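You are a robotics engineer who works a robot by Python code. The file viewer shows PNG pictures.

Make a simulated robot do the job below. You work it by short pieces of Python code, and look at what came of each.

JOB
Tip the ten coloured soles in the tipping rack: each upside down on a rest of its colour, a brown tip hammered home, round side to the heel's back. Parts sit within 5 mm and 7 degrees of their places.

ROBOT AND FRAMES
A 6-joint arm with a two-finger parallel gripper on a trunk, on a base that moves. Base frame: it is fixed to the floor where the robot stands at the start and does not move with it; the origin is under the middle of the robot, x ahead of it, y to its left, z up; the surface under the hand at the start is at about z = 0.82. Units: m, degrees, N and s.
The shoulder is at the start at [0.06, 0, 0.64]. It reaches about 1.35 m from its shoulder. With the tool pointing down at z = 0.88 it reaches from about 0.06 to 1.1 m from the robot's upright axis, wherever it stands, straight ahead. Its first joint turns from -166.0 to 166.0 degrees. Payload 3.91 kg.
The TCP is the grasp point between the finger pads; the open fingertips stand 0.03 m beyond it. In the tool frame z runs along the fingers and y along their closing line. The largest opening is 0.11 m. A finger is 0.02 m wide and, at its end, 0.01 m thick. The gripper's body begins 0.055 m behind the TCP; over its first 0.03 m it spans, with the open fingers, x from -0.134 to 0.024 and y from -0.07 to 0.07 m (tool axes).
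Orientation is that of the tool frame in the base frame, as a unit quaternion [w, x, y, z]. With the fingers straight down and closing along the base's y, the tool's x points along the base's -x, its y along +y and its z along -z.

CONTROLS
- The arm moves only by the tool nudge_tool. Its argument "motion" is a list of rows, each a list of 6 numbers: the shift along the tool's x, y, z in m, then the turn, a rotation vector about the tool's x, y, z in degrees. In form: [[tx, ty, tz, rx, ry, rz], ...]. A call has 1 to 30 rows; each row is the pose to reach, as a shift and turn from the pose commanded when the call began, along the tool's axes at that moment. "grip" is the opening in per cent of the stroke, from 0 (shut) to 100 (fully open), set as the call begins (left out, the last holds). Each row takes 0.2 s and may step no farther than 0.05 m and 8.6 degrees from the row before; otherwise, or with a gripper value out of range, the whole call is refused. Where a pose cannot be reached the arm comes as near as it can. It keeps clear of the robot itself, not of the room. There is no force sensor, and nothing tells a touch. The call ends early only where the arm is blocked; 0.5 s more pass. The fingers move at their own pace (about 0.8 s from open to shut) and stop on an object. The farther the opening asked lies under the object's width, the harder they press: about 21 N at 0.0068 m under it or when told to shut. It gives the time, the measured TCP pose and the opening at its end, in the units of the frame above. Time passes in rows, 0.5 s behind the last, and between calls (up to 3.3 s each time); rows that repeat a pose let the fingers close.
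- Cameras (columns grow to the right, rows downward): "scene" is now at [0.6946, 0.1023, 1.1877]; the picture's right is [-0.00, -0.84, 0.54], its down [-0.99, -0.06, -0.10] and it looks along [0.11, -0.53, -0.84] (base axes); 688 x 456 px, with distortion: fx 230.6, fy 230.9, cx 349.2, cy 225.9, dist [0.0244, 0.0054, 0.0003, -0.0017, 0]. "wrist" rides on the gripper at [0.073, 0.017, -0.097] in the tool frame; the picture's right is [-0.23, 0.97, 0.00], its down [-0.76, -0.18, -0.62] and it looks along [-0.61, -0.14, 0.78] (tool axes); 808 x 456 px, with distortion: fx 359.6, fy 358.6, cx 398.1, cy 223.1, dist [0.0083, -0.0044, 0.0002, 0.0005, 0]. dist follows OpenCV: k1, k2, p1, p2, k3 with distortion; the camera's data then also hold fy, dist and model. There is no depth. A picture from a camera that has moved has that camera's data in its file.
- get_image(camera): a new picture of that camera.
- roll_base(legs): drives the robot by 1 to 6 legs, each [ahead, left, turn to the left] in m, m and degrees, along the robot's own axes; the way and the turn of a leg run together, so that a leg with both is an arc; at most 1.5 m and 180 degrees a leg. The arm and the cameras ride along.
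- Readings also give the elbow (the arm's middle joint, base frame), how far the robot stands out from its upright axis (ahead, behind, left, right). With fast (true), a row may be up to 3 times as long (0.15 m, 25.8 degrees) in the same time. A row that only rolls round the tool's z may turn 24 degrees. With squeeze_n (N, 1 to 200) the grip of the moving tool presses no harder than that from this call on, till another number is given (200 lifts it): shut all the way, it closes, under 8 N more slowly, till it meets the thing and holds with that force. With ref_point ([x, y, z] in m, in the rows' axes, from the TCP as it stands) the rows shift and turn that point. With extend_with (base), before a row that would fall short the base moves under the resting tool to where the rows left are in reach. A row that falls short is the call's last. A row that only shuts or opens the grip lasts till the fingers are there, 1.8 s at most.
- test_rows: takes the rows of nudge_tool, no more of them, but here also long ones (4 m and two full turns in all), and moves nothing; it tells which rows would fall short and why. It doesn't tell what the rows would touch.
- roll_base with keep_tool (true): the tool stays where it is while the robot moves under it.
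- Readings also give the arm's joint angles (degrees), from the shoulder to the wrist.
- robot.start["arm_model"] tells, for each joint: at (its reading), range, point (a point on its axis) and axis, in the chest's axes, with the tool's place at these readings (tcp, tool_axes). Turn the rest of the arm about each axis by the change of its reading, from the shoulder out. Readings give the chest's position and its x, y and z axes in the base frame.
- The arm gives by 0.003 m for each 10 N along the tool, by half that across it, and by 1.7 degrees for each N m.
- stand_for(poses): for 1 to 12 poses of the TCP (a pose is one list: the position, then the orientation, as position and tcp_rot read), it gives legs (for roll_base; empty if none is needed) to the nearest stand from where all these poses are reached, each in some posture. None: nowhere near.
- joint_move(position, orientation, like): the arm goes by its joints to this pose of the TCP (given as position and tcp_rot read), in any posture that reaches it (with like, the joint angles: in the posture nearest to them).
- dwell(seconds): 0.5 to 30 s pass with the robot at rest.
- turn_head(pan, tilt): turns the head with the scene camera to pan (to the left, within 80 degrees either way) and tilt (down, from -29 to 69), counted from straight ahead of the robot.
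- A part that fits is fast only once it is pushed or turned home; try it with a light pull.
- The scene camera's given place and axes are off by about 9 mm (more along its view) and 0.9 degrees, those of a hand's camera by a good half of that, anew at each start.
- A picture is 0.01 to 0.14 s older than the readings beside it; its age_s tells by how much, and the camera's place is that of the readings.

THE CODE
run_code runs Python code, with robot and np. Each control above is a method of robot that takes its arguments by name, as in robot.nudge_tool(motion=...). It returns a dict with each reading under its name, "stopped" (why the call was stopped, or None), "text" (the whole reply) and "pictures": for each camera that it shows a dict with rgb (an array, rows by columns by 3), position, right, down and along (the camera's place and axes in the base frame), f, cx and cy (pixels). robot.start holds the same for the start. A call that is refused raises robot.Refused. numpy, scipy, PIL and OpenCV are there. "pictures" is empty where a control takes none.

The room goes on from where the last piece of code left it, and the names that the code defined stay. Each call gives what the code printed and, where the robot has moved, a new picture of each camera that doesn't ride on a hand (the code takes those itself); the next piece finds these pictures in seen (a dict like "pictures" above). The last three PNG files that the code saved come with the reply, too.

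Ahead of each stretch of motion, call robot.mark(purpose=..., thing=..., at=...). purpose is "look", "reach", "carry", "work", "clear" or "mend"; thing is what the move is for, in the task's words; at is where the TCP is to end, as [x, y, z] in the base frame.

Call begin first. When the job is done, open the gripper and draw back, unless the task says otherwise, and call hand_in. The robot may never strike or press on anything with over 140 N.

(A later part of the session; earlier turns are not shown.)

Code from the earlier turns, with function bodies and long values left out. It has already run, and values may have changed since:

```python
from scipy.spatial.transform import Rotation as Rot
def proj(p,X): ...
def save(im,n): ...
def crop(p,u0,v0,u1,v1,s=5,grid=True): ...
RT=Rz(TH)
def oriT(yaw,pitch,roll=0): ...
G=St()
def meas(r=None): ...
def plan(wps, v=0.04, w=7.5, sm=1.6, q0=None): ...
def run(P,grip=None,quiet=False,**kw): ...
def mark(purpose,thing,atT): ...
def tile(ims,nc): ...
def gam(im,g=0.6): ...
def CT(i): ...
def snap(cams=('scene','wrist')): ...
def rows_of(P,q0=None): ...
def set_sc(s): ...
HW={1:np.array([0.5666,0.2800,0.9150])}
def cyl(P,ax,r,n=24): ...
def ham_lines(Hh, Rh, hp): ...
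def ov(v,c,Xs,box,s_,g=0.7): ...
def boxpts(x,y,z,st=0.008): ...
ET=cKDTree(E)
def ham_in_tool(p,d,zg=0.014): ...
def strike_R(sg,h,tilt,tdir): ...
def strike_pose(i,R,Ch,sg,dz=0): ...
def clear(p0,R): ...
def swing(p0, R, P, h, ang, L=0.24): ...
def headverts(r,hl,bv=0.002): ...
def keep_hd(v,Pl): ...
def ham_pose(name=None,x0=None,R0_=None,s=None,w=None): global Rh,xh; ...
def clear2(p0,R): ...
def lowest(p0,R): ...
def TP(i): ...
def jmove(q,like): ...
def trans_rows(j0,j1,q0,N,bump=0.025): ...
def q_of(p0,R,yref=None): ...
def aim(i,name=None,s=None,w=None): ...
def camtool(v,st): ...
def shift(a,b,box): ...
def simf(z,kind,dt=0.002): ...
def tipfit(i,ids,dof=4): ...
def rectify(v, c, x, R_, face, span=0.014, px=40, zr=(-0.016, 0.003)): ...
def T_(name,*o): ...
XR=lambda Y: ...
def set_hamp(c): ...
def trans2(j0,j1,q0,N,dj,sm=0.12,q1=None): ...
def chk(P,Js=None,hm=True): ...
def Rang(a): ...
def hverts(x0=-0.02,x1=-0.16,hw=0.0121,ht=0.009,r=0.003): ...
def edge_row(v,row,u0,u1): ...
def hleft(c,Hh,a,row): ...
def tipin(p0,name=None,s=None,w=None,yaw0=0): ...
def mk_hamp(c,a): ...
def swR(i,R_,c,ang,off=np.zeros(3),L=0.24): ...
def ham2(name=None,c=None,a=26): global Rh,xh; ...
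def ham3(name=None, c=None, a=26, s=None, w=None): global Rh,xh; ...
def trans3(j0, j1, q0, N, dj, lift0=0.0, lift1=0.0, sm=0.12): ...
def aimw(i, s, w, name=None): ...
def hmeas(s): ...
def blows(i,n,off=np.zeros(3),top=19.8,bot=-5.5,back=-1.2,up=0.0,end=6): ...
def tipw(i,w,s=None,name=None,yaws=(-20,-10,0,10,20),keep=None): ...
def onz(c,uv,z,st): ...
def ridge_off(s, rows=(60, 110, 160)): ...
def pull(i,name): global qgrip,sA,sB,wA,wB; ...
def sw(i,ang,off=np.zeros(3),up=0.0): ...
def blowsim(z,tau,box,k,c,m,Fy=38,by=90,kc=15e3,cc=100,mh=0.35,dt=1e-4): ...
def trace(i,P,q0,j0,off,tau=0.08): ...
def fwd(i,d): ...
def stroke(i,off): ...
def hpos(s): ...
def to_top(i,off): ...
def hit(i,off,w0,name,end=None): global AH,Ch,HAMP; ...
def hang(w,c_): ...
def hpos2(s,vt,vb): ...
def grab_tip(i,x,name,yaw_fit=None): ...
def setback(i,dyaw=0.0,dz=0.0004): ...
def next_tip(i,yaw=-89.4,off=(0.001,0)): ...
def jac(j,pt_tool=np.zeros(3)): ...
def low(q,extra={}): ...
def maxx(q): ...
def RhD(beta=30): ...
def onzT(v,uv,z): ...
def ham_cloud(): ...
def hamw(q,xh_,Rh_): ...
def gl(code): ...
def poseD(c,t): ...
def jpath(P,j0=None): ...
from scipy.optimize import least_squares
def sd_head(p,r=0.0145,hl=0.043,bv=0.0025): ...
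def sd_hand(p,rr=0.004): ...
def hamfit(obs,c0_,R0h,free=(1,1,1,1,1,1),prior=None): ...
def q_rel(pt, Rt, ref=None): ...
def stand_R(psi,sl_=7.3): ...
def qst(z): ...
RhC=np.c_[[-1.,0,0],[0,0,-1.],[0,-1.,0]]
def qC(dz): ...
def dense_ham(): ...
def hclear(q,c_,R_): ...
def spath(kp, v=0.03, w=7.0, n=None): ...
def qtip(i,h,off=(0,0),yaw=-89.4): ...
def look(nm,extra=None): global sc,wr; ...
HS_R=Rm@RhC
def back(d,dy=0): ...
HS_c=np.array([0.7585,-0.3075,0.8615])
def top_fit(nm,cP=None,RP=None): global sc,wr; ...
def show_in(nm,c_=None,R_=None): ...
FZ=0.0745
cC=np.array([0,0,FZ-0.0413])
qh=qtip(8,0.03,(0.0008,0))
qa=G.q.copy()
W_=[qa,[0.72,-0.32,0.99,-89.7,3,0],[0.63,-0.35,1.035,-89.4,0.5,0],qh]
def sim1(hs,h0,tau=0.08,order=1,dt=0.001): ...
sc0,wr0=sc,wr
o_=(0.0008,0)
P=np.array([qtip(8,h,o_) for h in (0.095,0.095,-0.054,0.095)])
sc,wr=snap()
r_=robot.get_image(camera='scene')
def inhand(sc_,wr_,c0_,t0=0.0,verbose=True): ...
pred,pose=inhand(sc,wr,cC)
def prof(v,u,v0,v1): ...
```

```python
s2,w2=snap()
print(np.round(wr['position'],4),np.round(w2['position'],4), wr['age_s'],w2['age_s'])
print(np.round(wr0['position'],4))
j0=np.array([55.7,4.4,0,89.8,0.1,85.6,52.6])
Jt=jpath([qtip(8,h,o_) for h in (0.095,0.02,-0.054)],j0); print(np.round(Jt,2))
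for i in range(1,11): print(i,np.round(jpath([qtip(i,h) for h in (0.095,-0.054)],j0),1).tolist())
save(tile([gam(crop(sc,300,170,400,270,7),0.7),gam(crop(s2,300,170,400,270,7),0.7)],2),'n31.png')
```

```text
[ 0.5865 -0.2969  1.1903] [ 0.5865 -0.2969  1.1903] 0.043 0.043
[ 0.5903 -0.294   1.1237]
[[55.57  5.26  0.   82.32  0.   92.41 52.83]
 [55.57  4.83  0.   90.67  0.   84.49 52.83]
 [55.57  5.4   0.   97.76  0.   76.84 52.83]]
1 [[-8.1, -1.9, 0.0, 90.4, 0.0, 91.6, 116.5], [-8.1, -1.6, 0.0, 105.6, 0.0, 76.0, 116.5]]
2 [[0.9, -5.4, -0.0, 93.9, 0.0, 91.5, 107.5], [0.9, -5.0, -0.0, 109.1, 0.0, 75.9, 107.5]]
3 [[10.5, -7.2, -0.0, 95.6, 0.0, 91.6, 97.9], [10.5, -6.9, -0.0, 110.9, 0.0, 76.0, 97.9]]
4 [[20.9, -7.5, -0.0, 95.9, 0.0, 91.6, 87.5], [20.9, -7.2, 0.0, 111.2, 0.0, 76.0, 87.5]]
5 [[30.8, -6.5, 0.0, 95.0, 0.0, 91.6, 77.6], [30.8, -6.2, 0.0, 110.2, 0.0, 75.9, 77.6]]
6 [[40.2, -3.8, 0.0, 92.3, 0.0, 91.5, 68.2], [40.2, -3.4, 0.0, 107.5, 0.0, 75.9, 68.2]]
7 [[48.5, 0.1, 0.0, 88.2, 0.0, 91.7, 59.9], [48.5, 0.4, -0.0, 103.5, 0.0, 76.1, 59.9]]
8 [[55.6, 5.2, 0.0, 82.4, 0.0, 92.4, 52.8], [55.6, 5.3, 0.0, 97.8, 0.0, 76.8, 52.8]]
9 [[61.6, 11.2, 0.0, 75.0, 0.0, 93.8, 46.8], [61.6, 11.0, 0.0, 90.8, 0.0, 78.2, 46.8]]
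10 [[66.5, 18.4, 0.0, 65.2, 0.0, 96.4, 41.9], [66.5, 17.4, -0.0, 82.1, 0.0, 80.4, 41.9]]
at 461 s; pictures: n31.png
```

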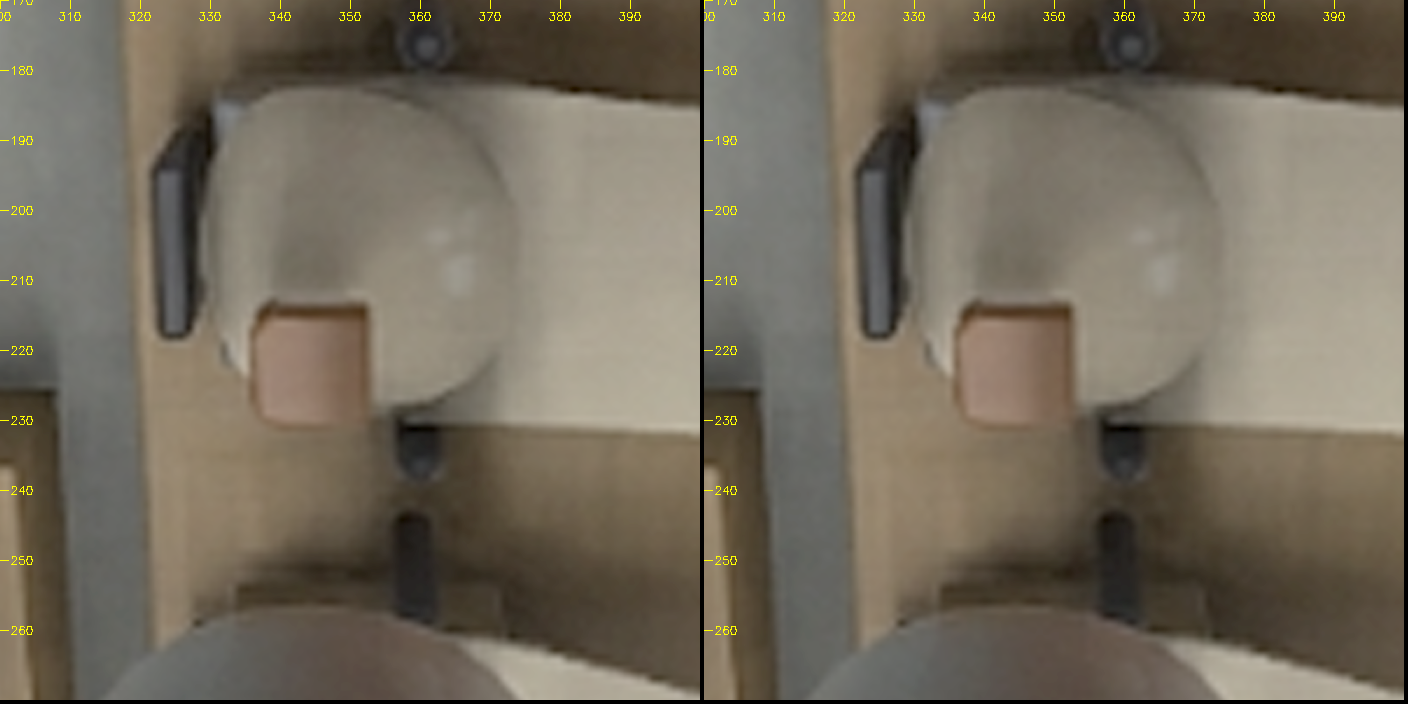

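```python
print(G.last['text'])
for k,l in enumerate(G.log):
    p=RT.T@np.array(l[1]); e=(p-l[0][:3])*1e3
    if k>175: print(k,np.round(l[0],3),np.round(e,1),l[3],l[4])
```

```text
time_s: 460.8
position: [0.419, -0.5334, 1.0916]
tcp_rot: [0.0, 0.81, 0.586, 0.001]
grip_width: 0.0289
joint angles: [56.2, 4.7, 0.0, 82.6, 0.1, 92.6, 52.1]
elbow: [0.113, -0.077, 1.2283]
joints allow a turn about the tool's z of: [120.0, -220.0]
robot x, y, heading: [0.0026, 0.0002, -0.2]
stands out: [0.482, 0.305, 0.305, 0.654]
chest position: [0.0604, -0.0015, 0.6388]
chest axes: [[1.0, 0.0, -0.0025], [0.0, 1.0, 0.0023], [0.0025, -0.0023, 1.0]]
head pan, tilt: [0.0, 20.1]
176 [  0.578  -0.55    0.951 -90.      0.      0.   ] [-1.2  0.1 -1.3] 0.0139 None
177 [  0.578  -0.55    0.947 -90.      0.      0.   ] [-2.1 -1.  -0.5] 0.0139 None
178 [  0.636  -0.162   0.936 -89.4    27.2     0.   ] [-0.8  0.2  0.9] 0.0362 None
179 [  0.635  -0.183   0.894 -89.4    27.2     0.   ] [-0.1  0.5  1.9] 0.0362 None
180 [  0.635  -0.183   0.894 -89.4    27.2     0.   ] [-0.2  0.7  2.2] 0.0238 None
181 [   0.582   -0.508    0.994 -129.736   -2.542   84.006] [-0.7 -0.4  0.2] 0.0238 None
182 [   0.582   -0.509    0.994 -129.736   -2.542   84.006] [-1.9 -0.6 -2.4] 0.0238 None
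183 [   0.563   -0.403    1.045 -128.29    -2.025   98.012] [-0.3 -0.2  1.8] 0.0238 None
184 [   0.591   -0.423    0.954 -129.139   -1.965   73.998] [ 0.9  0.4 10. ] 0.0253 None
185 [   0.563   -0.403    1.045 -128.29    -2.025   98.012] [-0.5  1.3  0.1] 0.0239 None
186 [  0.636  -0.181   0.903 -89.4    24.3    -0.   ] [-0.2 -0.7  1. ] 0.0239 None
187 [  0.636  -0.181   0.894 -89.4    24.5    -0.   ] [-1.8  1.   2.4] 0.0239 None
188 [  0.636  -0.181   0.894 -89.4    24.5    -0.   ] [-0.9  1.1  0.5] 0.0357 None
189 [  0.576  -0.458   0.956 -89.4     0.      0.   ] [-1.   0.6 -0.5] 0.0357 None
190 [  0.576  -0.455   0.948 -94.3     0.      0.   ] [-2.5  0.6 -1.3] 0.0239 None
191 [  0.576  -0.455   0.948 -94.3     0.      0.   ] [-2.4  0.2 -0.8] 0.0141 None
192 [  0.576  -0.455   0.951 -94.3     0.      0.   ] [-1.8 -0.1 -1.3] 0.0141 None
193 [  0.576  -0.455   0.948 -89.4     0.      0.   ] [-1.3 -0.5  0.5] 0.0141 None
194 [  0.578  -0.549   0.955 -94.5     0.      0.   ] [-0.3  0.8  1.6] 0.0239 None
195 [  0.577  -0.551   0.947 -94.7     0.      0.   ] [-1.2  0.9 -1.4] 0.0239 None
196 [  0.577  -0.551   0.947 -94.7     0.      0.   ] [-1.4  1.  -1.2] 0.014 None
197 [  0.577  -0.551   0.95  -94.7     0.      0.   ] [-1.1  1.2 -0.3] 0.014 None
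198 [  0.577  -0.551   0.947 -89.4     0.      0.   ] [-0.9  1.3  1.2] 0.014 None
199 [  0.636  -0.171   0.941 -89.4    24.6     0.   ] [-1.7 -0.3 -0.3] 0.0361 None
200 [  0.637  -0.193   0.896 -89.4    24.6     0.   ] [-0.8  1.1  1. ] 0.0361 None
201 [  0.637  -0.196   0.897 -89.4    24.6     0.   ] [-1.5 -0.8  0.7] 0.0361 None
202 [  0.637  -0.196   0.897 -89.4    24.6     0.   ] [-1.4 -1.   0.5] 0.0238 None
203 [   0.572   -0.245    0.992 -118.789   -2.026   86.004] [-1.5  0.4 -0.3] 0.0239 None
204 [   0.556   -0.236    1.055 -118.382   -2.013   97.511] [-2.5  1.5  2.1] 0.0239 None
205 [   0.572   -0.245    0.992 -118.789   -2.026   86.004] [ 1.3  1.1 -1.7] 0.0239 None
206 [   0.567   -0.328    1.058 -123.449   -2.021   95.61 ] [ 0.2  1.8 -0.9] 0.0239 None
207 [   0.567   -0.328    1.058 -123.449   -2.021   95.61 ] [-0.8  1.6 -2. ] 0.0239 None
208 [   0.573   -0.409    1.058 -128.449   -2.021   95.61 ] [ 0.1  0.2 -0.1] 0.0239 None
209 [   0.573   -0.409    1.058 -128.449   -2.021   95.61 ] [-0.4 -0.1  0.3] 0.0239 None
210 [   0.574   -0.499    1.058 -128.311   -2.526   95.615] [-1.   0.6  1.3] 0.0239 None
211 [   0.574   -0.499    1.058 -128.311   -2.526   95.615] [ 1.6 -1.8 -0.1] 0.0239 None
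212 [  0.636  -0.174   0.901 -89.4    28.9     0.   ] [0.1 0.8 0.2] 0.0239 None
213 [  0.636  -0.174   0.893 -89.5    30.6     0.   ] [-1.1  0.5  1.3] 0.0239 None
214 [  0.637  -0.174   0.892 -89.5    30.6     0.   ] [-0.7  0.5  0.5] 0.0239 None
215 [  0.637  -0.174   0.892 -89.5    30.6     0.   ] [-0.7  0.1  1. ] 0.0309 None
216 [  0.574  -0.272   0.956 -88.6     0.      0.   ] [-0.3 -0.6  3.1] 0.0309 None
217 [  0.574  -0.274   0.945 -88.534   0.      0.   ] [0.2 0.3 1.1] 0.024 None
218 [  0.574  -0.274   0.946 -88.534   0.      0.   ] [0.4 0.3 0.4] 0.024 None
219 [  0.574  -0.274   0.946 -88.534   0.      0.   ] [0.2 0.3 0.7] 0.0141 None
220 [  0.574  -0.274   0.949 -88.534   0.      0.   ] [-0.3 -0.2  0.4] 0.0141 None
221 [  0.574  -0.274   0.946 -89.334   0.      0.   ] [-1.2 -0.4  0.7] 0.0141 None
222 [  0.576  -0.365   0.955 -89.4     0.      0.   ] [-1.6 -0.9 -0.3] 0.0239 None
223 [  0.574  -0.365   0.947 -88.817   0.      0.   ] [-0.2  0.4  0.6] 0.0239 None
224 [  0.574  -0.365   0.947 -88.817   0.      0.   ] [0.1 0.8 1.1] 0.0141 None
225 [  0.574  -0.365   0.95  -88.817   0.      0.   ] [-1.  -0.2 -0.3] 0.0141 None
226 [  0.574  -0.365   0.947 -89.417   0.      0.   ] [-0.1  1.3  0.2] 0.0141 None
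227 [   0.578   -0.549    0.955 -107.3      0.       0.   ] [-3.7 -1.4  0.2] 0.026 None
228 [   0.578   -0.548    0.947 -107.101    0.       0.   ] [-1.4  0.9  0.6] 0.0241 None
229 [   0.577   -0.547    0.947 -107.101    0.       0.   ] [-0.4  0.2 -0.7] 0.0241 None
230 [   0.577   -0.547    0.947 -107.101    0.       0.   ] [-1.9  0.8  0.8] 0.014 None
231 [   0.577   -0.547    0.95  -107.101    0.       0.   ] [-0.3 -0.8 -0.2] 0.014 None
232 [  0.576  -0.547   0.947 -89.401   0.      0.   ] [-0.9  0.6 -1.2] 0.014 None
233 [  0.698  -0.227   0.939   0.6   -30.      0.   ] [-1.4 -0.5  1.5] 0.0431 None
234 [  0.675  -0.226   0.9     0.6   -30.      0.   ] [-1.8  0.3  0.8] 0.0431 None
235 [  0.675  -0.227   0.9     0.6   -30.      0.   ] [-2.   0.8 -0.3] 0.0284 None
236 [  0.678  -0.228   0.932   0.754 -25.411  -0.352] [-1.1 -0.8  1.9] 0.0285 None
237 [  0.838  -0.314   0.933  12.89   57.842 -14.312] [-0.9  1.2  1.9] 0.0283 None
238 [  0.841  -0.315   0.901  12.525  47.497 -10.955] [-1.   2.1  0. ] 0.0283 None
239 [  0.841  -0.315   0.901  12.525  47.497 -10.955] [-0.9  2.4  0. ] 0.0462 None
240 [  0.851  -0.306   0.951 -93.978   7.3     0.   ] [-2.   0.3 -0.5] 0.0462 None
241 [  0.851  -0.32    0.855 -93.678   7.3     0.   ] [-0.4  0.3  0.4] 0.0462 None
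242 [  0.851  -0.32    0.853 -93.678   7.3     0.   ] [0.3 0.2 1.8] 0.0287 None
243 [  0.575  -0.365   0.976 -89.4     0.      0.   ] [-0.5  0.7  0.2] 0.0287 None
244 [  0.575  -0.365   0.946 -89.4     0.      0.   ] [-1.4  0.5  8.8] 0.0287 None
245 [  0.575  -0.365   0.936 -89.4     0.      0.   ] [-0.6  2.2 13.2] 0.0287 None
246 [  0.575  -0.366   0.924 -89.4     0.      0.   ] [-0.4  2.8 23.8] 0.0287 None
247 [  0.575  -0.365   0.976 -89.4     0.      0.   ] [-1.3  0.1 -0.3] 0.0287 None
248 [  0.574  -0.273   0.968 -89.4     0.      0.   ] [-1.7 -1.  -0.7] 0.0287 None
249 [  0.574  -0.273   0.919 -89.4     0.      0.   ] [-1.7  1.1 28.1] 0.0288 None
250 [  0.76   -0.31    0.851 -90.      7.3     0.   ] [0.6 0.3 0.9] 0.0287 None
251 [  0.76  -0.31   0.85 -90.     7.3    0.  ] [-0.6  0.1  1.8] 0.0417 None
252 [  0.574  -0.272   0.957 -89.4     0.      0.   ] [-0.2 -0.8  0.1] 0.0418 None
253 [  0.573  -0.274   0.947 -88.622   0.      0.   ] [-0.2  0.6  0.5] 0.024 None
254 [  0.573  -0.274   0.947 -88.622   0.      0.   ] [-1.6  0.2  0.2] 0.024 None
255 [  0.573  -0.274   0.947 -88.622   0.      0.   ] [-1.5  0.7 -0.2] 0.0139 None
256 [  0.573  -0.274   0.95  -88.622   0.      0.   ] [-1.8  0.8  0.2] 0.0139 None
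257 [  0.573  -0.274   0.95  -88.622   0.      0.   ] [-0.2  0.1  1.9] 0.0221 None
258 [  0.758  -0.297   0.946 -89.9     7.3     0.   ] [-1.8  0.2  1.8] 0.044 None
259 [  0.758  -0.303   0.894 -89.9     7.3     0.   ] [-1.4 -0.6  1.7] 0.044 None
260 [  0.758  -0.303   0.894 -89.9     7.3     0.   ] [-1.2 -0.2  1.9] 0.0289 None
261 [  0.575  -0.365   1.025 -89.4     0.      0.   ] [-0.8  0.2  1.1] 0.0289 None
262 [  0.575  -0.365   1.09  -89.4     0.      0.   ] [-5.7 -3.2  1.6] 0.0289 None
at 461 s; pictures: none, as the robot has not moved
```

```python
FZ=0.0697; o_=(0.0008,0.001)
top=qtip(8,0.095,o_); FZ2=FZ-0.005
def qh_(i,h,fz,off=(0,0)):
    t=TP(i); return np.array([t[0]+off[0],t[1]+off[1],t[2]+fz+h,-89.4,0,0.])
P=np.array([qh_(8,0.094,FZ,o_),qh_(8,-0.055,FZ,o_),qh_(8,0.094,FZ,o_),qh_(8,0.094,FZ2,o_),qh_(8,-0.055,FZ2,o_),qh_(8,0.094,FZ2,o_),qh_(8,0.094,FZ2,o_)])
run(P,fast=True)
sc,wr=snap(); set_sc(sc)
cC=np.array([-0.0011,0,FZ-0.010-0.0413])
show_in('n32.png')
```

```text
t 462.8 at [ 0.5729 -0.3682  1.0763] [-89.2  -0.1   0.1] err mm [-2.6 -4.5 -2.9] deg [ 0.2 -0.1  0.1] grip 0.0289 j [56.0, 4.8, 0.0, 84.1, 0.1, 91.0, 52.2] stop None
at 463 s; pictures: scene, n32.png
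```

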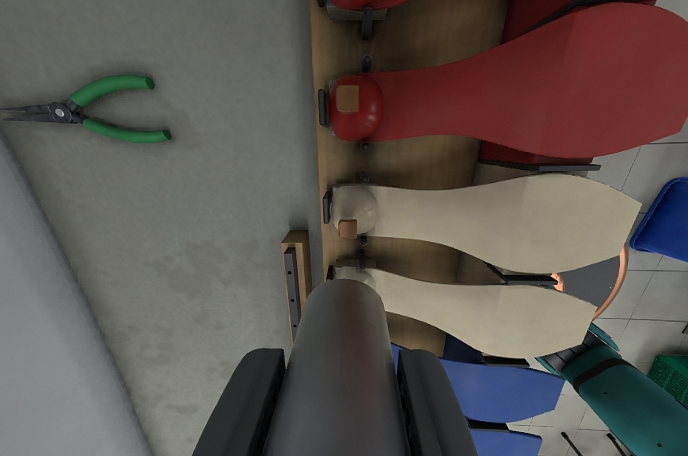

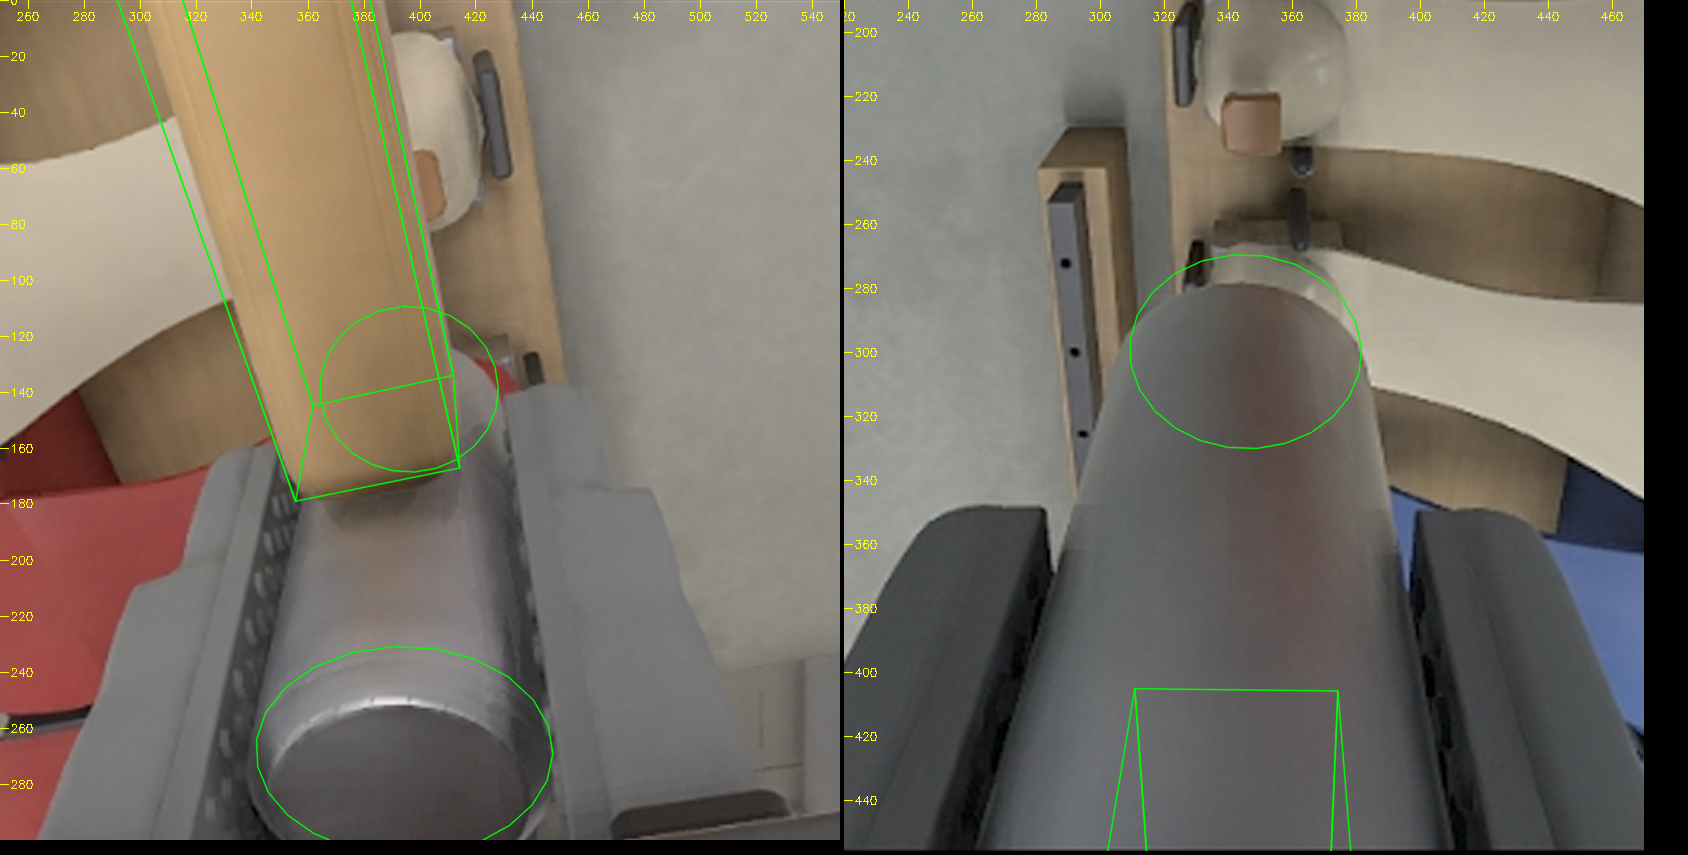

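```python
def solve_in(va,vc,vh,x0=(0,20,0)):
    pred,pose=inhand(sc,wr,cC)
    def f(x):
        a,b,c,h=pred(x); return [a[1]+3.9-va,c[1]-0.9-vc,(h[1]+7-vh)*0.7,x[2]*0.2]
    o=least_squares(f,x0,diff_step=None,jac=lambda x:np.array([(np.array(f(x+0.2*e))-f(x-0.2*e))/0.4 for e in np.eye(3)]).T)
    c,R_=pose(o.x); face=c-R_[:,1]*0.0413
    print('x,z,tilt',np.round(o.x,1),'face',np.round(face*1e3,1),'gap',round(o.x[1]-41.3+54.8,1),np.round(o.fun,1))
    return c,R_,face
cI,RI,face=solve_in(250.5,278.5,177)
save(tile([gam(crop(wr,340,150,450,310,5),0.7),gam(crop(sc,290,180,400,340,5),0.7)],2),'n33.png')
```

```text
x,z,tilt [-0.6 15.8  1.2] face [ 0.3  0.  57.1] gap 29.3 [-0.1  0.   0.1  0.2]
at 463 s; pictures: n33.png
```

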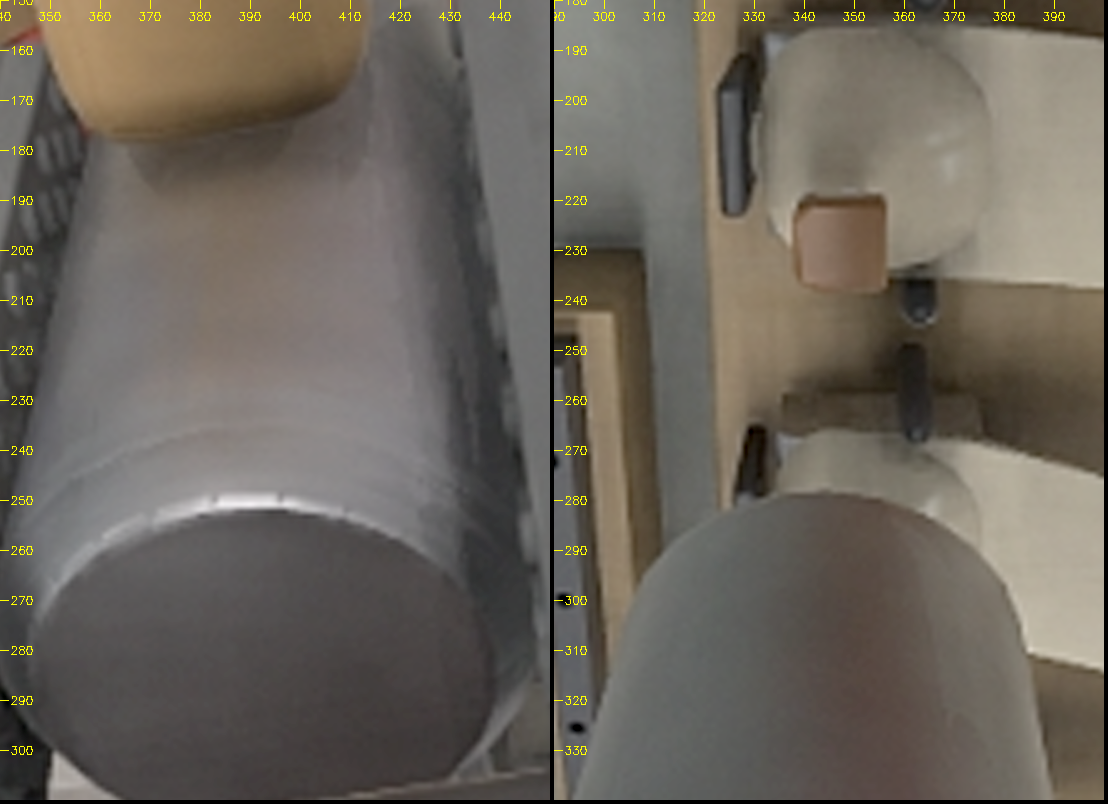

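```python
FZ=0.0571; FZ2=FZ-0.008; o_=(0.0028,0.003)
P=np.array([qh_(8,0.094,FZ,o_),qh_(8,-0.055,FZ,o_),qh_(8,0.094,FZ,o_),qh_(8,0.094,FZ2,o_),qh_(8,-0.055,FZ2,o_),qh_(8,0.094,FZ2,o_),qh_(8,0.094,FZ2,o_)])
run(P,fast=True)
sc,wr=snap(); set_sc(sc)
save(tile([gam(crop(wr,330,160,460,340,5),0.7),gam(crop(sc,290,180,410,360,5),0.7)],2),'n34.png')
```

```text
t 464.8 at [ 0.584  -0.3592  1.066 ] [-89.2  -0.1   0.1] err mm [6.5 2.5 2.4] deg [ 0.2 -0.1  0.1] grip 0.0289 j [54.7, 4.9, 0.0, 85.0, 0.1, 89.8, 53.5] stop None
at 465 s; pictures: scene, n34.png
```

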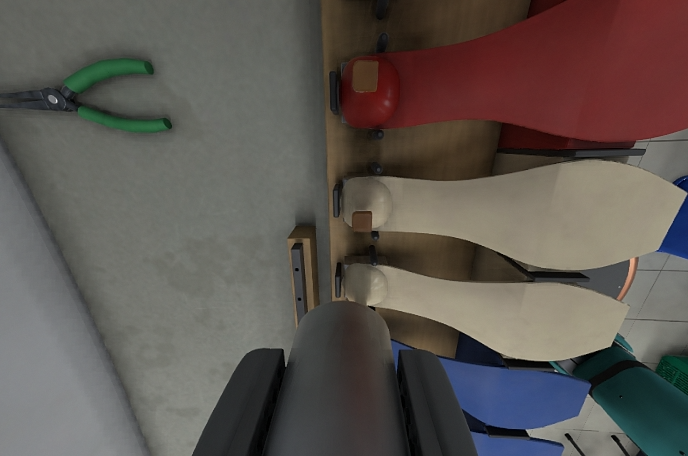

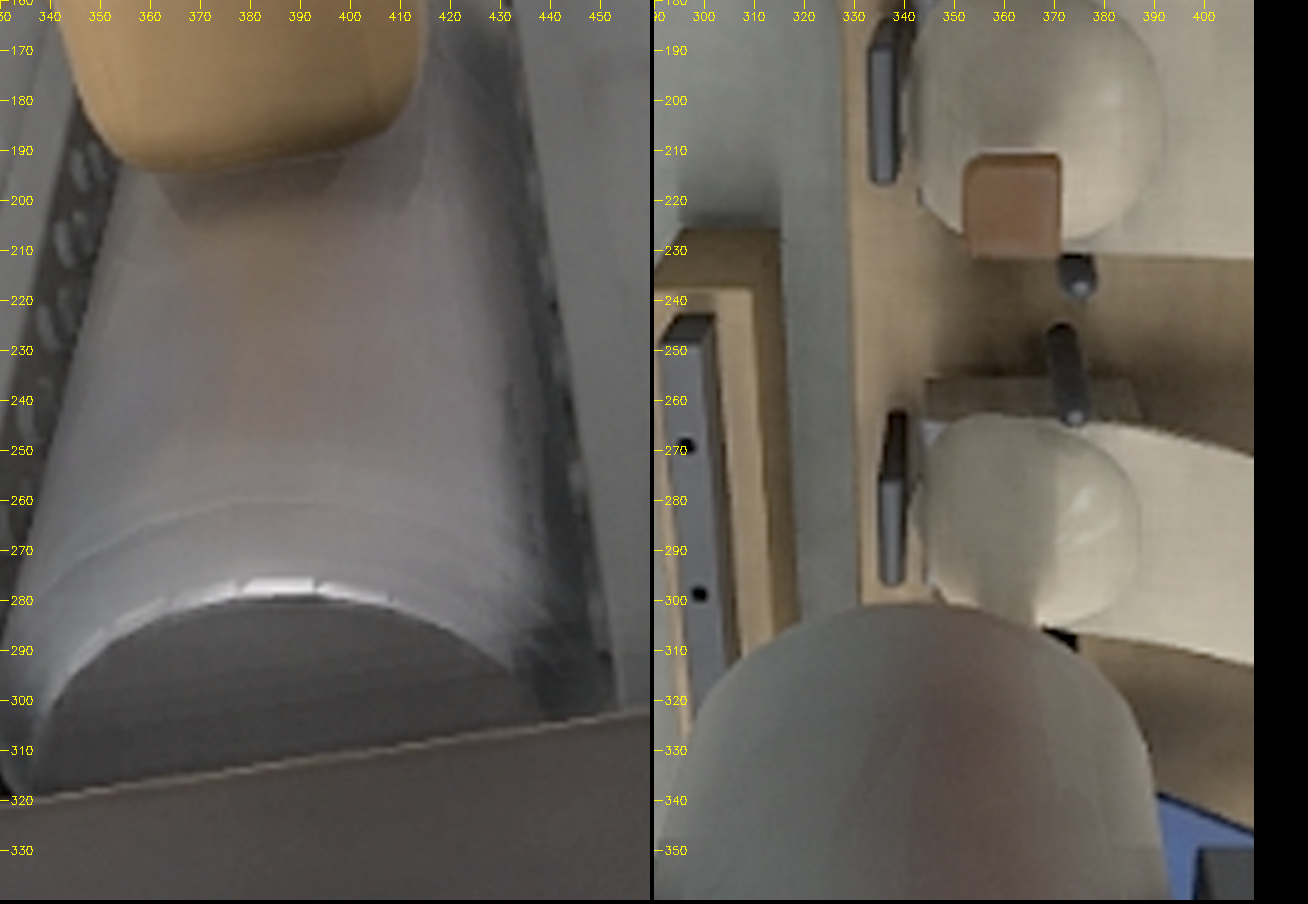

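```python
cI,RI,face=solve_in(277,300.5,193,x0=(0,5,0))
def stand_q(c_,R_,xy=(0.76,-0.31),dz=0.0):
    Rt_=stand_R(0.0)@R_.T
    return q_of(np.array([xy[0],xy[1],0.8612+dz])-Rt_@c_,Rt_,-90)
def go_stand(c_,R_,xy=(0.76,-0.31),via=None):
    q1=stand_q(c_,R_,xy,0.0); q2=stand_q(c_,R_,xy,0.012); q3=stand_q(c_,R_,(xy[0]-0.012,xy[1]),0.065)
    m=(G.q+q3)/2; m[2]=max(0.9205+0.025+c_[2]+0.0413,q3[2]); m[0]=0.66
    W_=(via or [])+[m,q3,q2]
    P=np.r_[plan(W_,v=0.035,w=5),[(q1*0.65+q2*0.35),q1,q1]]
    print([round(1e3*ET.query(hamw(q,c_,R_))[0].min()) for q in P])
    mark('carry','hammer',q1[:3]); run(P)
go_stand(cI,RI)
look('n35.png')
```

```text
x,z,tilt [ 0.5  3.7 -0.9] face [-0.1  0.  45. ] gap 17.2 [ 0.  -0.  -0.1 -0.2]
[90, 72, 61, 67, 58, 59, 76, 91, 98, 101, 101, 101, 101]
t 467.9 at [ 0.7586 -0.3076  0.8657] [-89.7   6.2   0. ] err mm [-1.4  2.5  0.8] deg [ 0.3 -0.2  0. ] grip 0.0289 j [42.6, 17.8, 0.0, 89.4, -5.9, 70.2, 68.0] stop None
at 468 s; pictures: scene, n35.png
```

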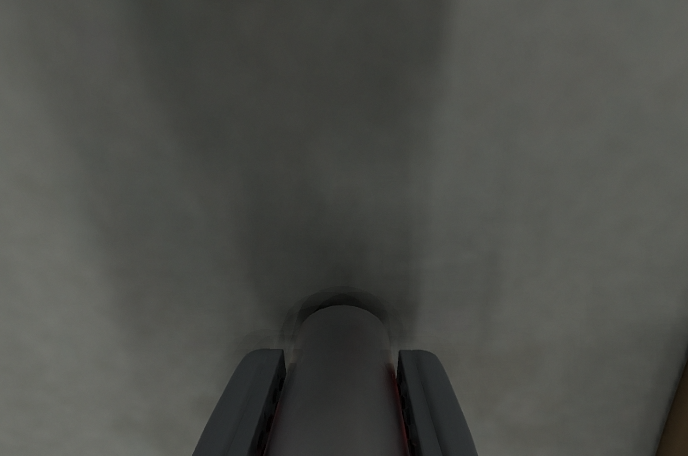

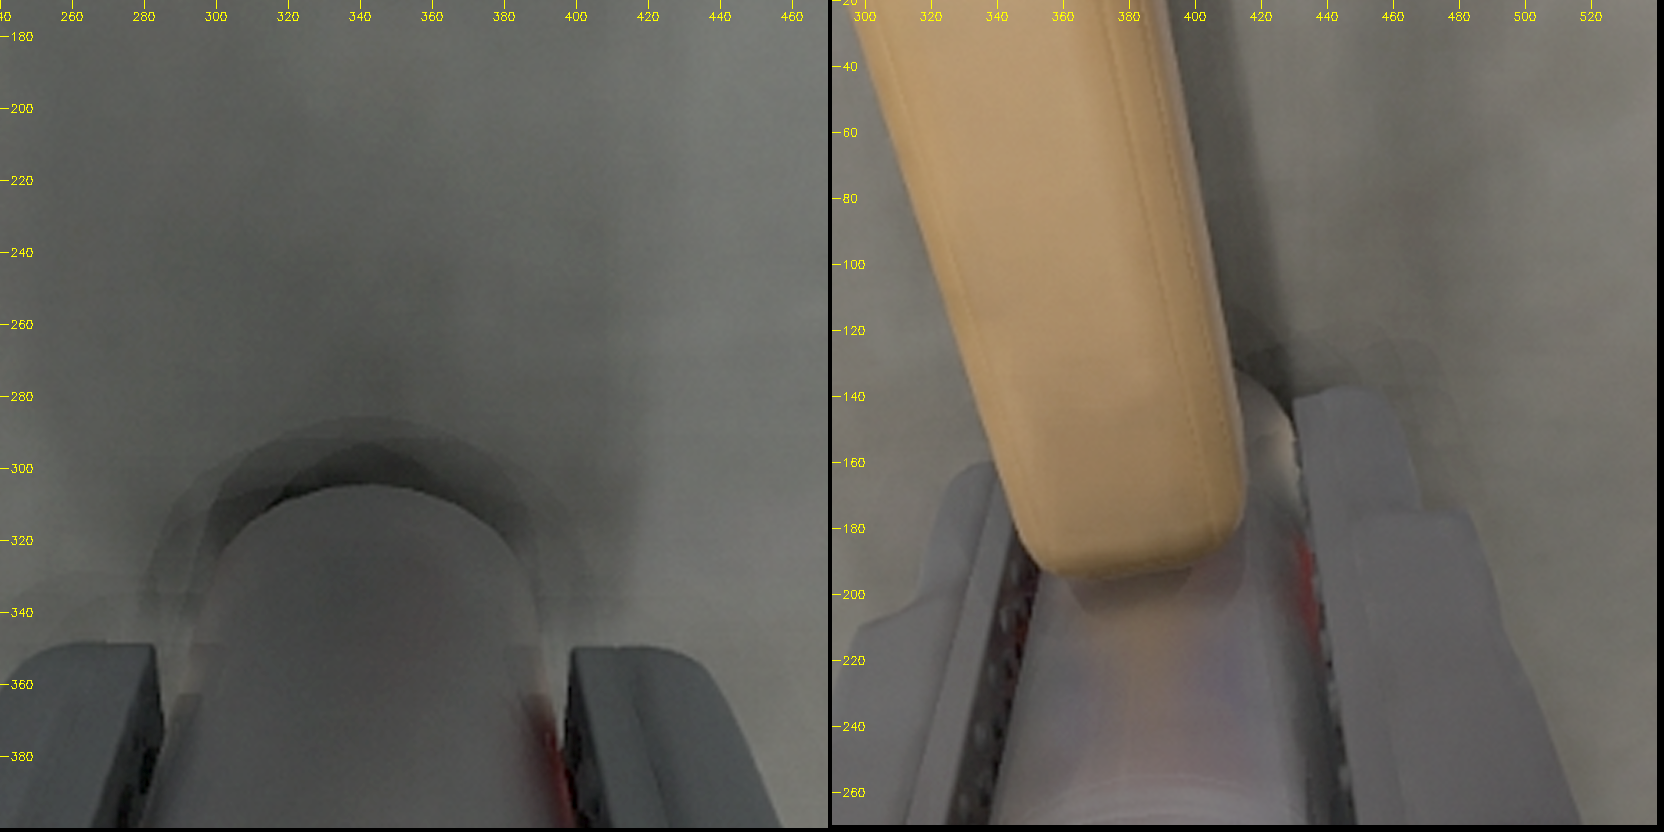

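```python
def leave_hammer(nextW,zc):
    global HS_c,HS_R
    pm,Rm=meas(); HS_c=pm+Rm@np.array([0.001,0,zc]); HS_c[2]=0.8615; HS_R=stand_R(-(G.q[3]+90))
    Ra=HS_R@RhC.T; q0_=G.q.copy()
    def back(d):
        q=q0_.copy(); q[:3]+=-Ra[:,2]*d; return q
    d=0.0413-zc+0.03+0.022
    P=plan([back(d*0.5),back(d)]+nextW,v=0.035,w=5,sm=1.0)
    print([(min(hclear(q,HS_c,HS_R).values()),round(1e3*min(clear(q[:3],oriT(*q[3:])).values()))) for q in P])
    return np.r_[[q0_,q0_],P,[P[-1]]]
qh=np.array([HW[8][0]+0.001,HW[8][1],0.957,-89.4,0,0])
P=leave_hammer([[0.73,-0.31,0.975,-89.8,5,0],[0.60,-0.357,0.978,-89.4,0.5,0],qh],0.003)
mark('reach','tip 8, to try it with a light pull',qh[:3]-[0,0,0.01])
run(P,grip=0.042)
out=aim(8,'n36.png'); x8=out[2]
```

```text
[(1, 81), (1, 87), (12, 94), (33, 90), (41, 78), (58, 70), (85, 46), (116, 28), (141, 16), (151, 6)]
t 471.1 at [ 0.5744 -0.3646  0.9555] [-89.6  -0.2  -0. ] err mm [-1.3  0.2 -1.5] deg [-0.2 -0.2 -0. ] grip 0.0417 j [55.7, 4.8, 0.0, 96.6, 0.2, 78.5, 52.8] stop None
480 tip 8 tool [ 0.7 -0.6 34.9] world-TP [-1.   1.   0.1] yaw 0.7 md 0.18
at 471 s; pictures: scene, n36.png
```

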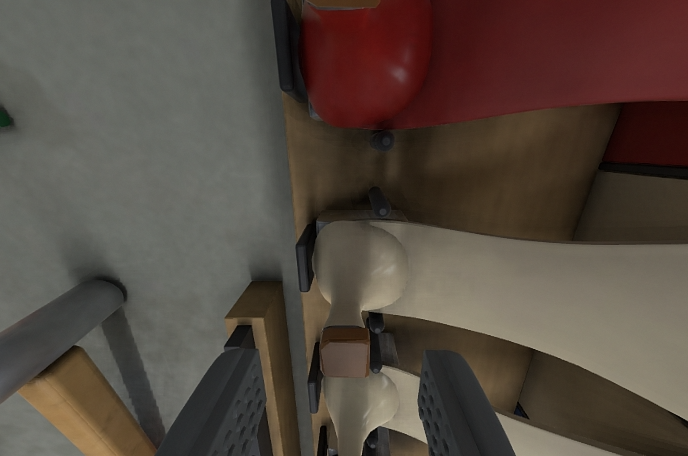

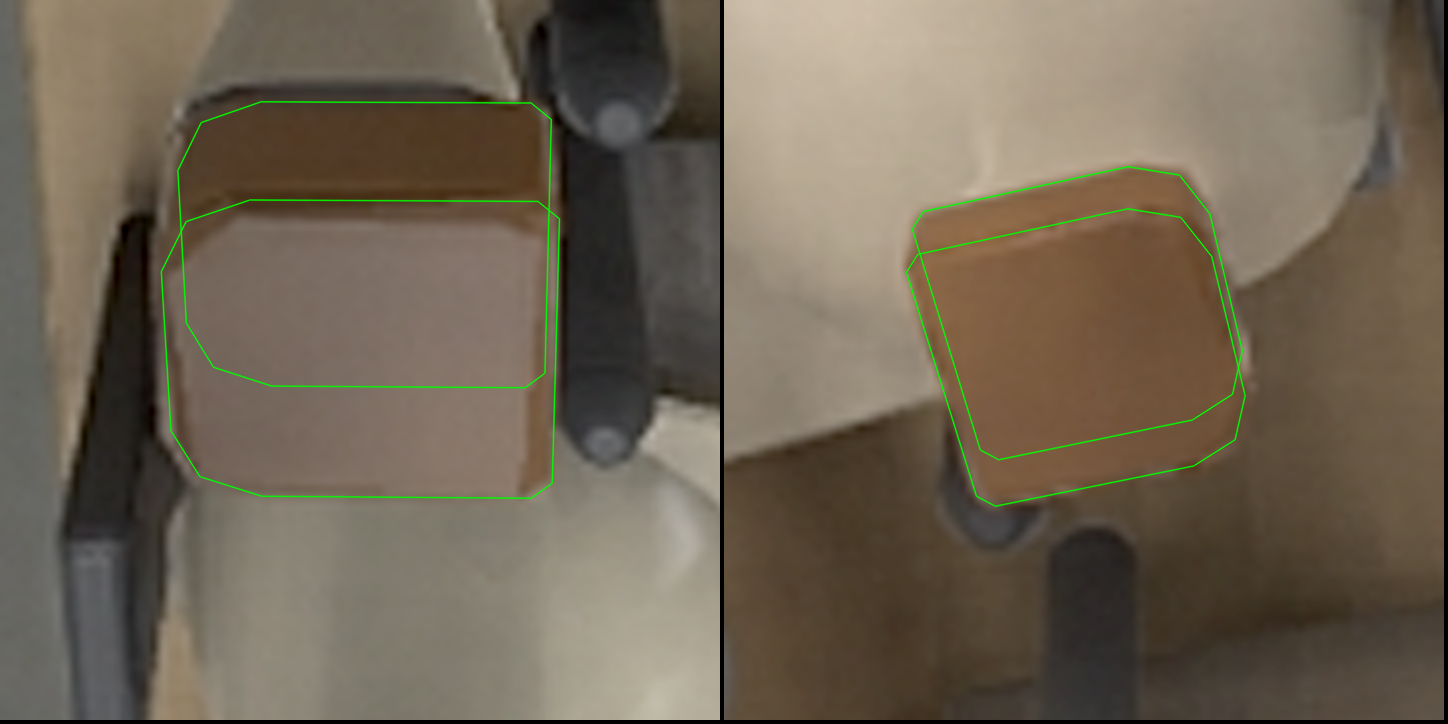

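```python
Ra=oriT(*G.q[3:]); pm,Rm=meas()
qg=G.q.copy(); qg[:3]+=Ra@(x8[:3]-np.array([0,0.00015,0.0266])); qg[3]=-89.3
run([ (G.q+qg)/2,qg,qg],grip=0.02)
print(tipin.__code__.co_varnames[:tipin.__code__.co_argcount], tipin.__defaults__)
o=tipin(np.array([0,0,0.0264]),'n37.png') if False else None
sc,wr=snap(); set_sc(sc)
o=aim(8,'n37.png',s=sc,w=wr)
```

```text
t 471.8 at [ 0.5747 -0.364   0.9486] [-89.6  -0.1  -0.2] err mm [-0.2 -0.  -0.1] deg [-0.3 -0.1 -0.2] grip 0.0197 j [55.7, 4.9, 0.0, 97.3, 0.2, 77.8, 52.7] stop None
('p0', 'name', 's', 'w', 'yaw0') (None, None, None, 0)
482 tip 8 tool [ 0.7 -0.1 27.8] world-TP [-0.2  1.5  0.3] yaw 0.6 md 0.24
at 472 s; pictures: scene, n37.png
```

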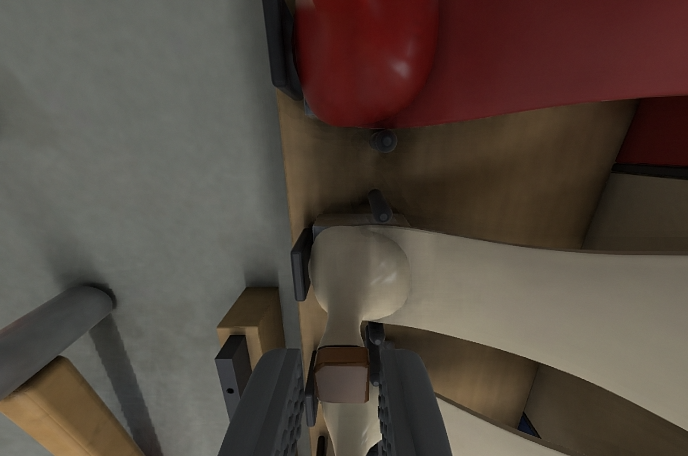

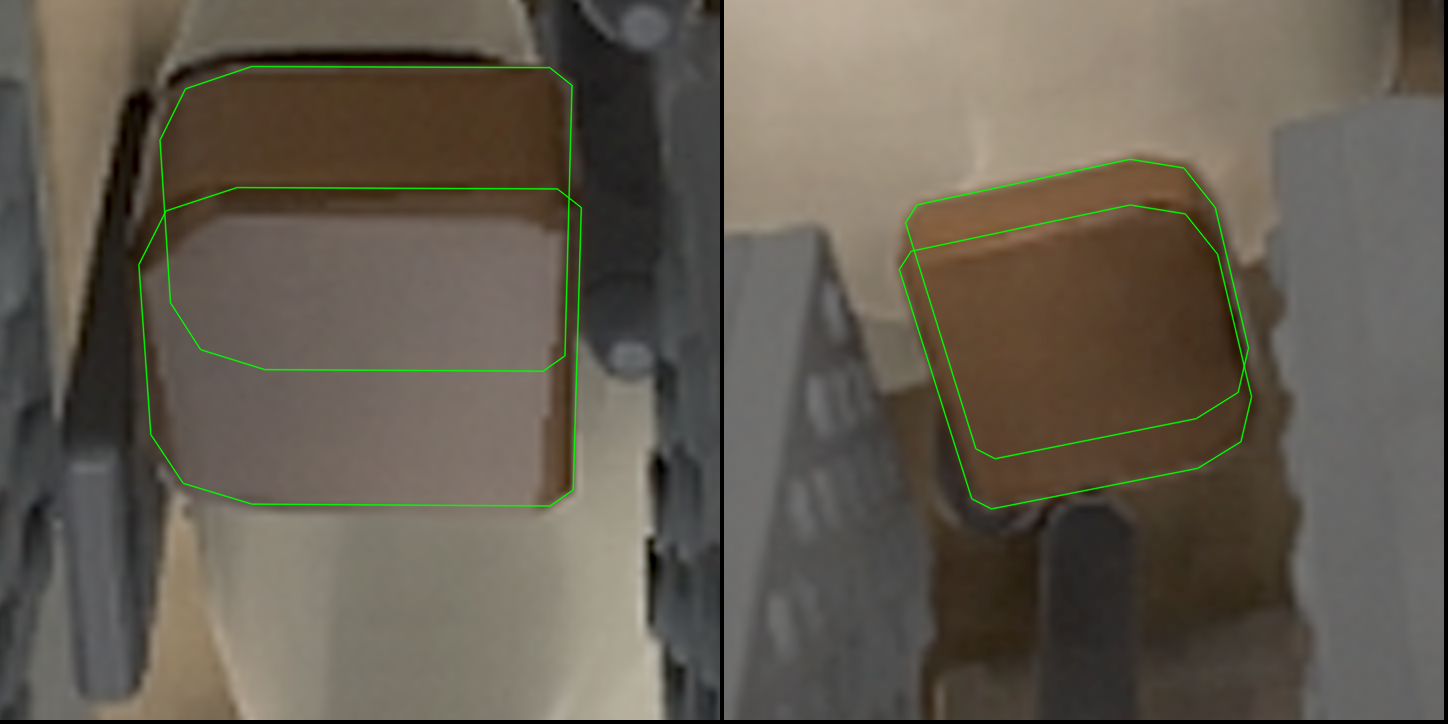

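```python
qg=G.q.copy(); qg[2]-=0.0013; qg[1]+=0.0005
run([qg]*6,grip=0,squeeze_n=1.5)
scA,wrA=snap()
ql=G.q.copy(); ql[2]+=0.003
mark('work','tip 8, to try it with a light pull',ql[:3])
run([(qg+ql)/2,ql,ql])
sc,wr=snap(); set_sc(sc)
save(tile([gam(crop(scA,280,200,420,420,4.5),0.6),gam(crop(sc,280,200,420,420,4.5),0.6)],2),'n38.png')
```

```text
t 473.1 at [ 0.5746 -0.365   0.9461] [-89.6  -0.4  -0.1] err mm [-0.3 -1.5 -1.3] deg [-0.3 -0.4 -0.1] grip 0.0145 j [55.7, 5.0, 0.0, 97.4, 0.2, 77.8, 52.7] stop None
t 473.9 at [ 0.5748 -0.3641  0.9499] [-89.6  -0.4  -0.1] err mm [-0.1 -0.6 -0.5] deg [-0.3 -0.4 -0.1] grip 0.0148 j [55.7, 5.0, 0.0, 97.0, 0.2, 78.2, 52.8] stop None
at 474 s; pictures: scene, n38.png
```

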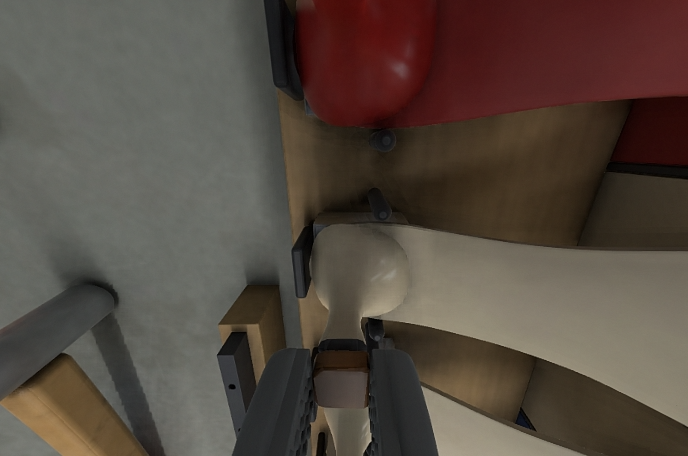

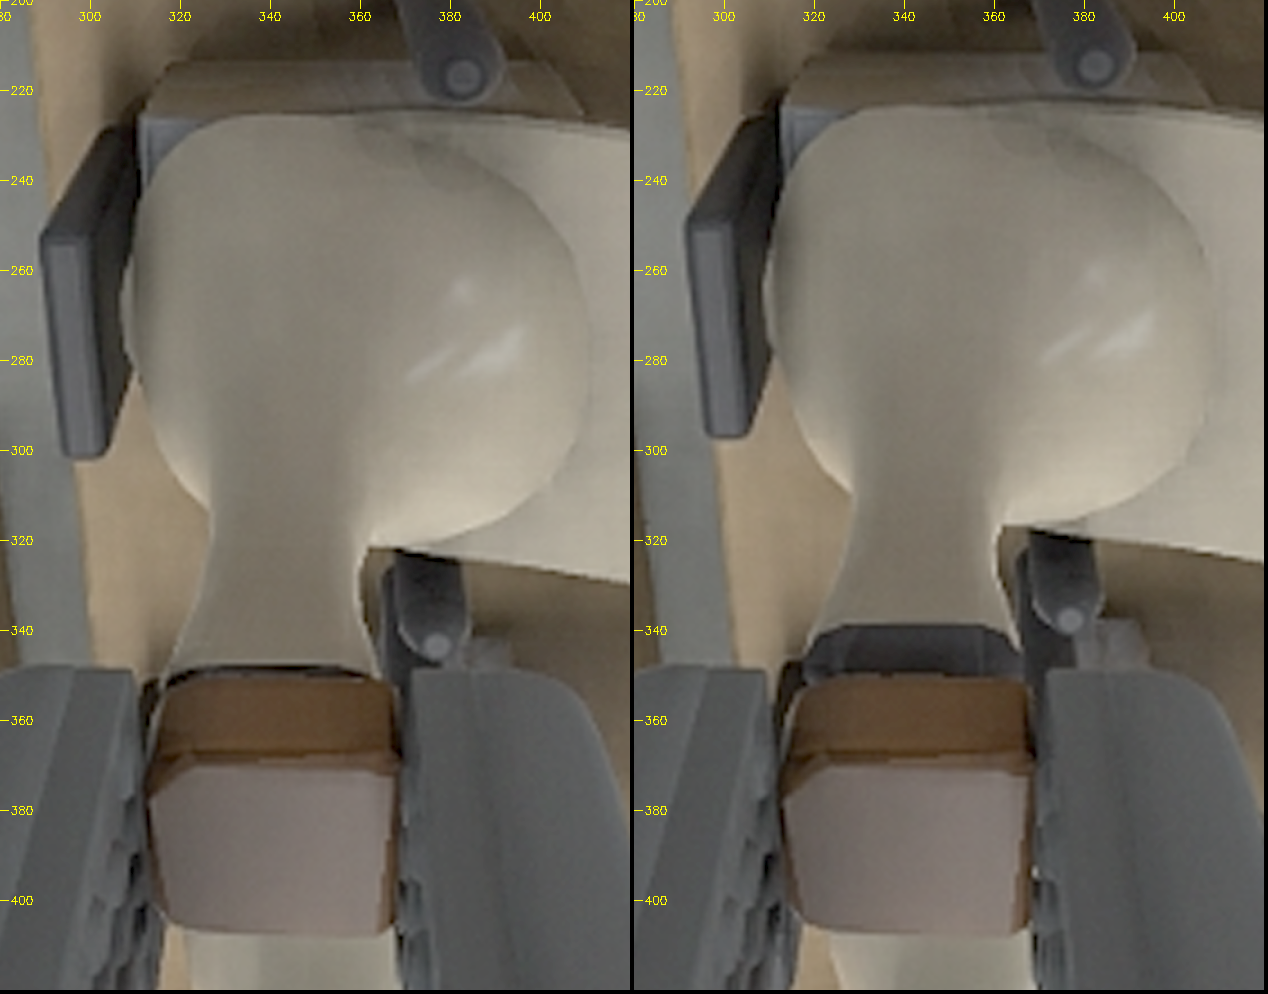

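```python
mark('carry','tip 8',qg[:3])
qd=qg.copy(); qd[2]-=0.0003
run([(G.q+qd)/2,qd])
RC=stand_R(0.0)@RhC.T
HS_c[2]=0.8615; print(HS_c)
qh=qC(0.085)
mark('reach','hammer',qC(0.036)[:3])
W_=[G.q+[0,0,0.02,0,0,0],[0.62,-0.35,0.982,-89.5,1.5,0],[0.73,-0.305,0.972,-89.9,6.5,0],qh]
P=plan(W_,v=0.035,w=5,sm=1.2)
print([(min(hclear(q,HS_c,HS_R).values()),round(1e3*min(clear(q[:3],oriT(*q[3:])).values()))) for q in P])
run(np.r_[[G.q,G.q],P,[qh]],grip=0.044,squeeze_n=200)
cP,RP=top_fit('n39.png')
```

```text
t 474.6 at [ 0.5738 -0.364   0.9481] [-89.6  -0.4  -0.3] err mm [-1.1 -0.5  1. ] deg [-0.3 -0.4 -0.3] grip 0.0148 j [55.6, 5.0, 0.0, 97.3, 0.2, 77.9, 52.8] stop None
[ 0.7586 -0.3069  0.8615]
[(149, 8), (131, 24), (103, 36), (73, 60), (47, 71), (36, 81), (21, 90), (12, 94)]
t 477.5 at [ 0.758  -0.2961  0.9473] [-89.9   7.1  -0.1] err mm [-0.6 -0.   1.5] deg [ 0.1 -0.2 -0.1] grip 0.0438 j [41.5, 16.0, 0.0, 83.4, -6.8, 78.0, 68.7] stop None
pred top [0.0001 0.0007 0.0452] [342.035  332.0211] [396.6239 152.7035]
at 477 s; pictures: scene, n39.png
```

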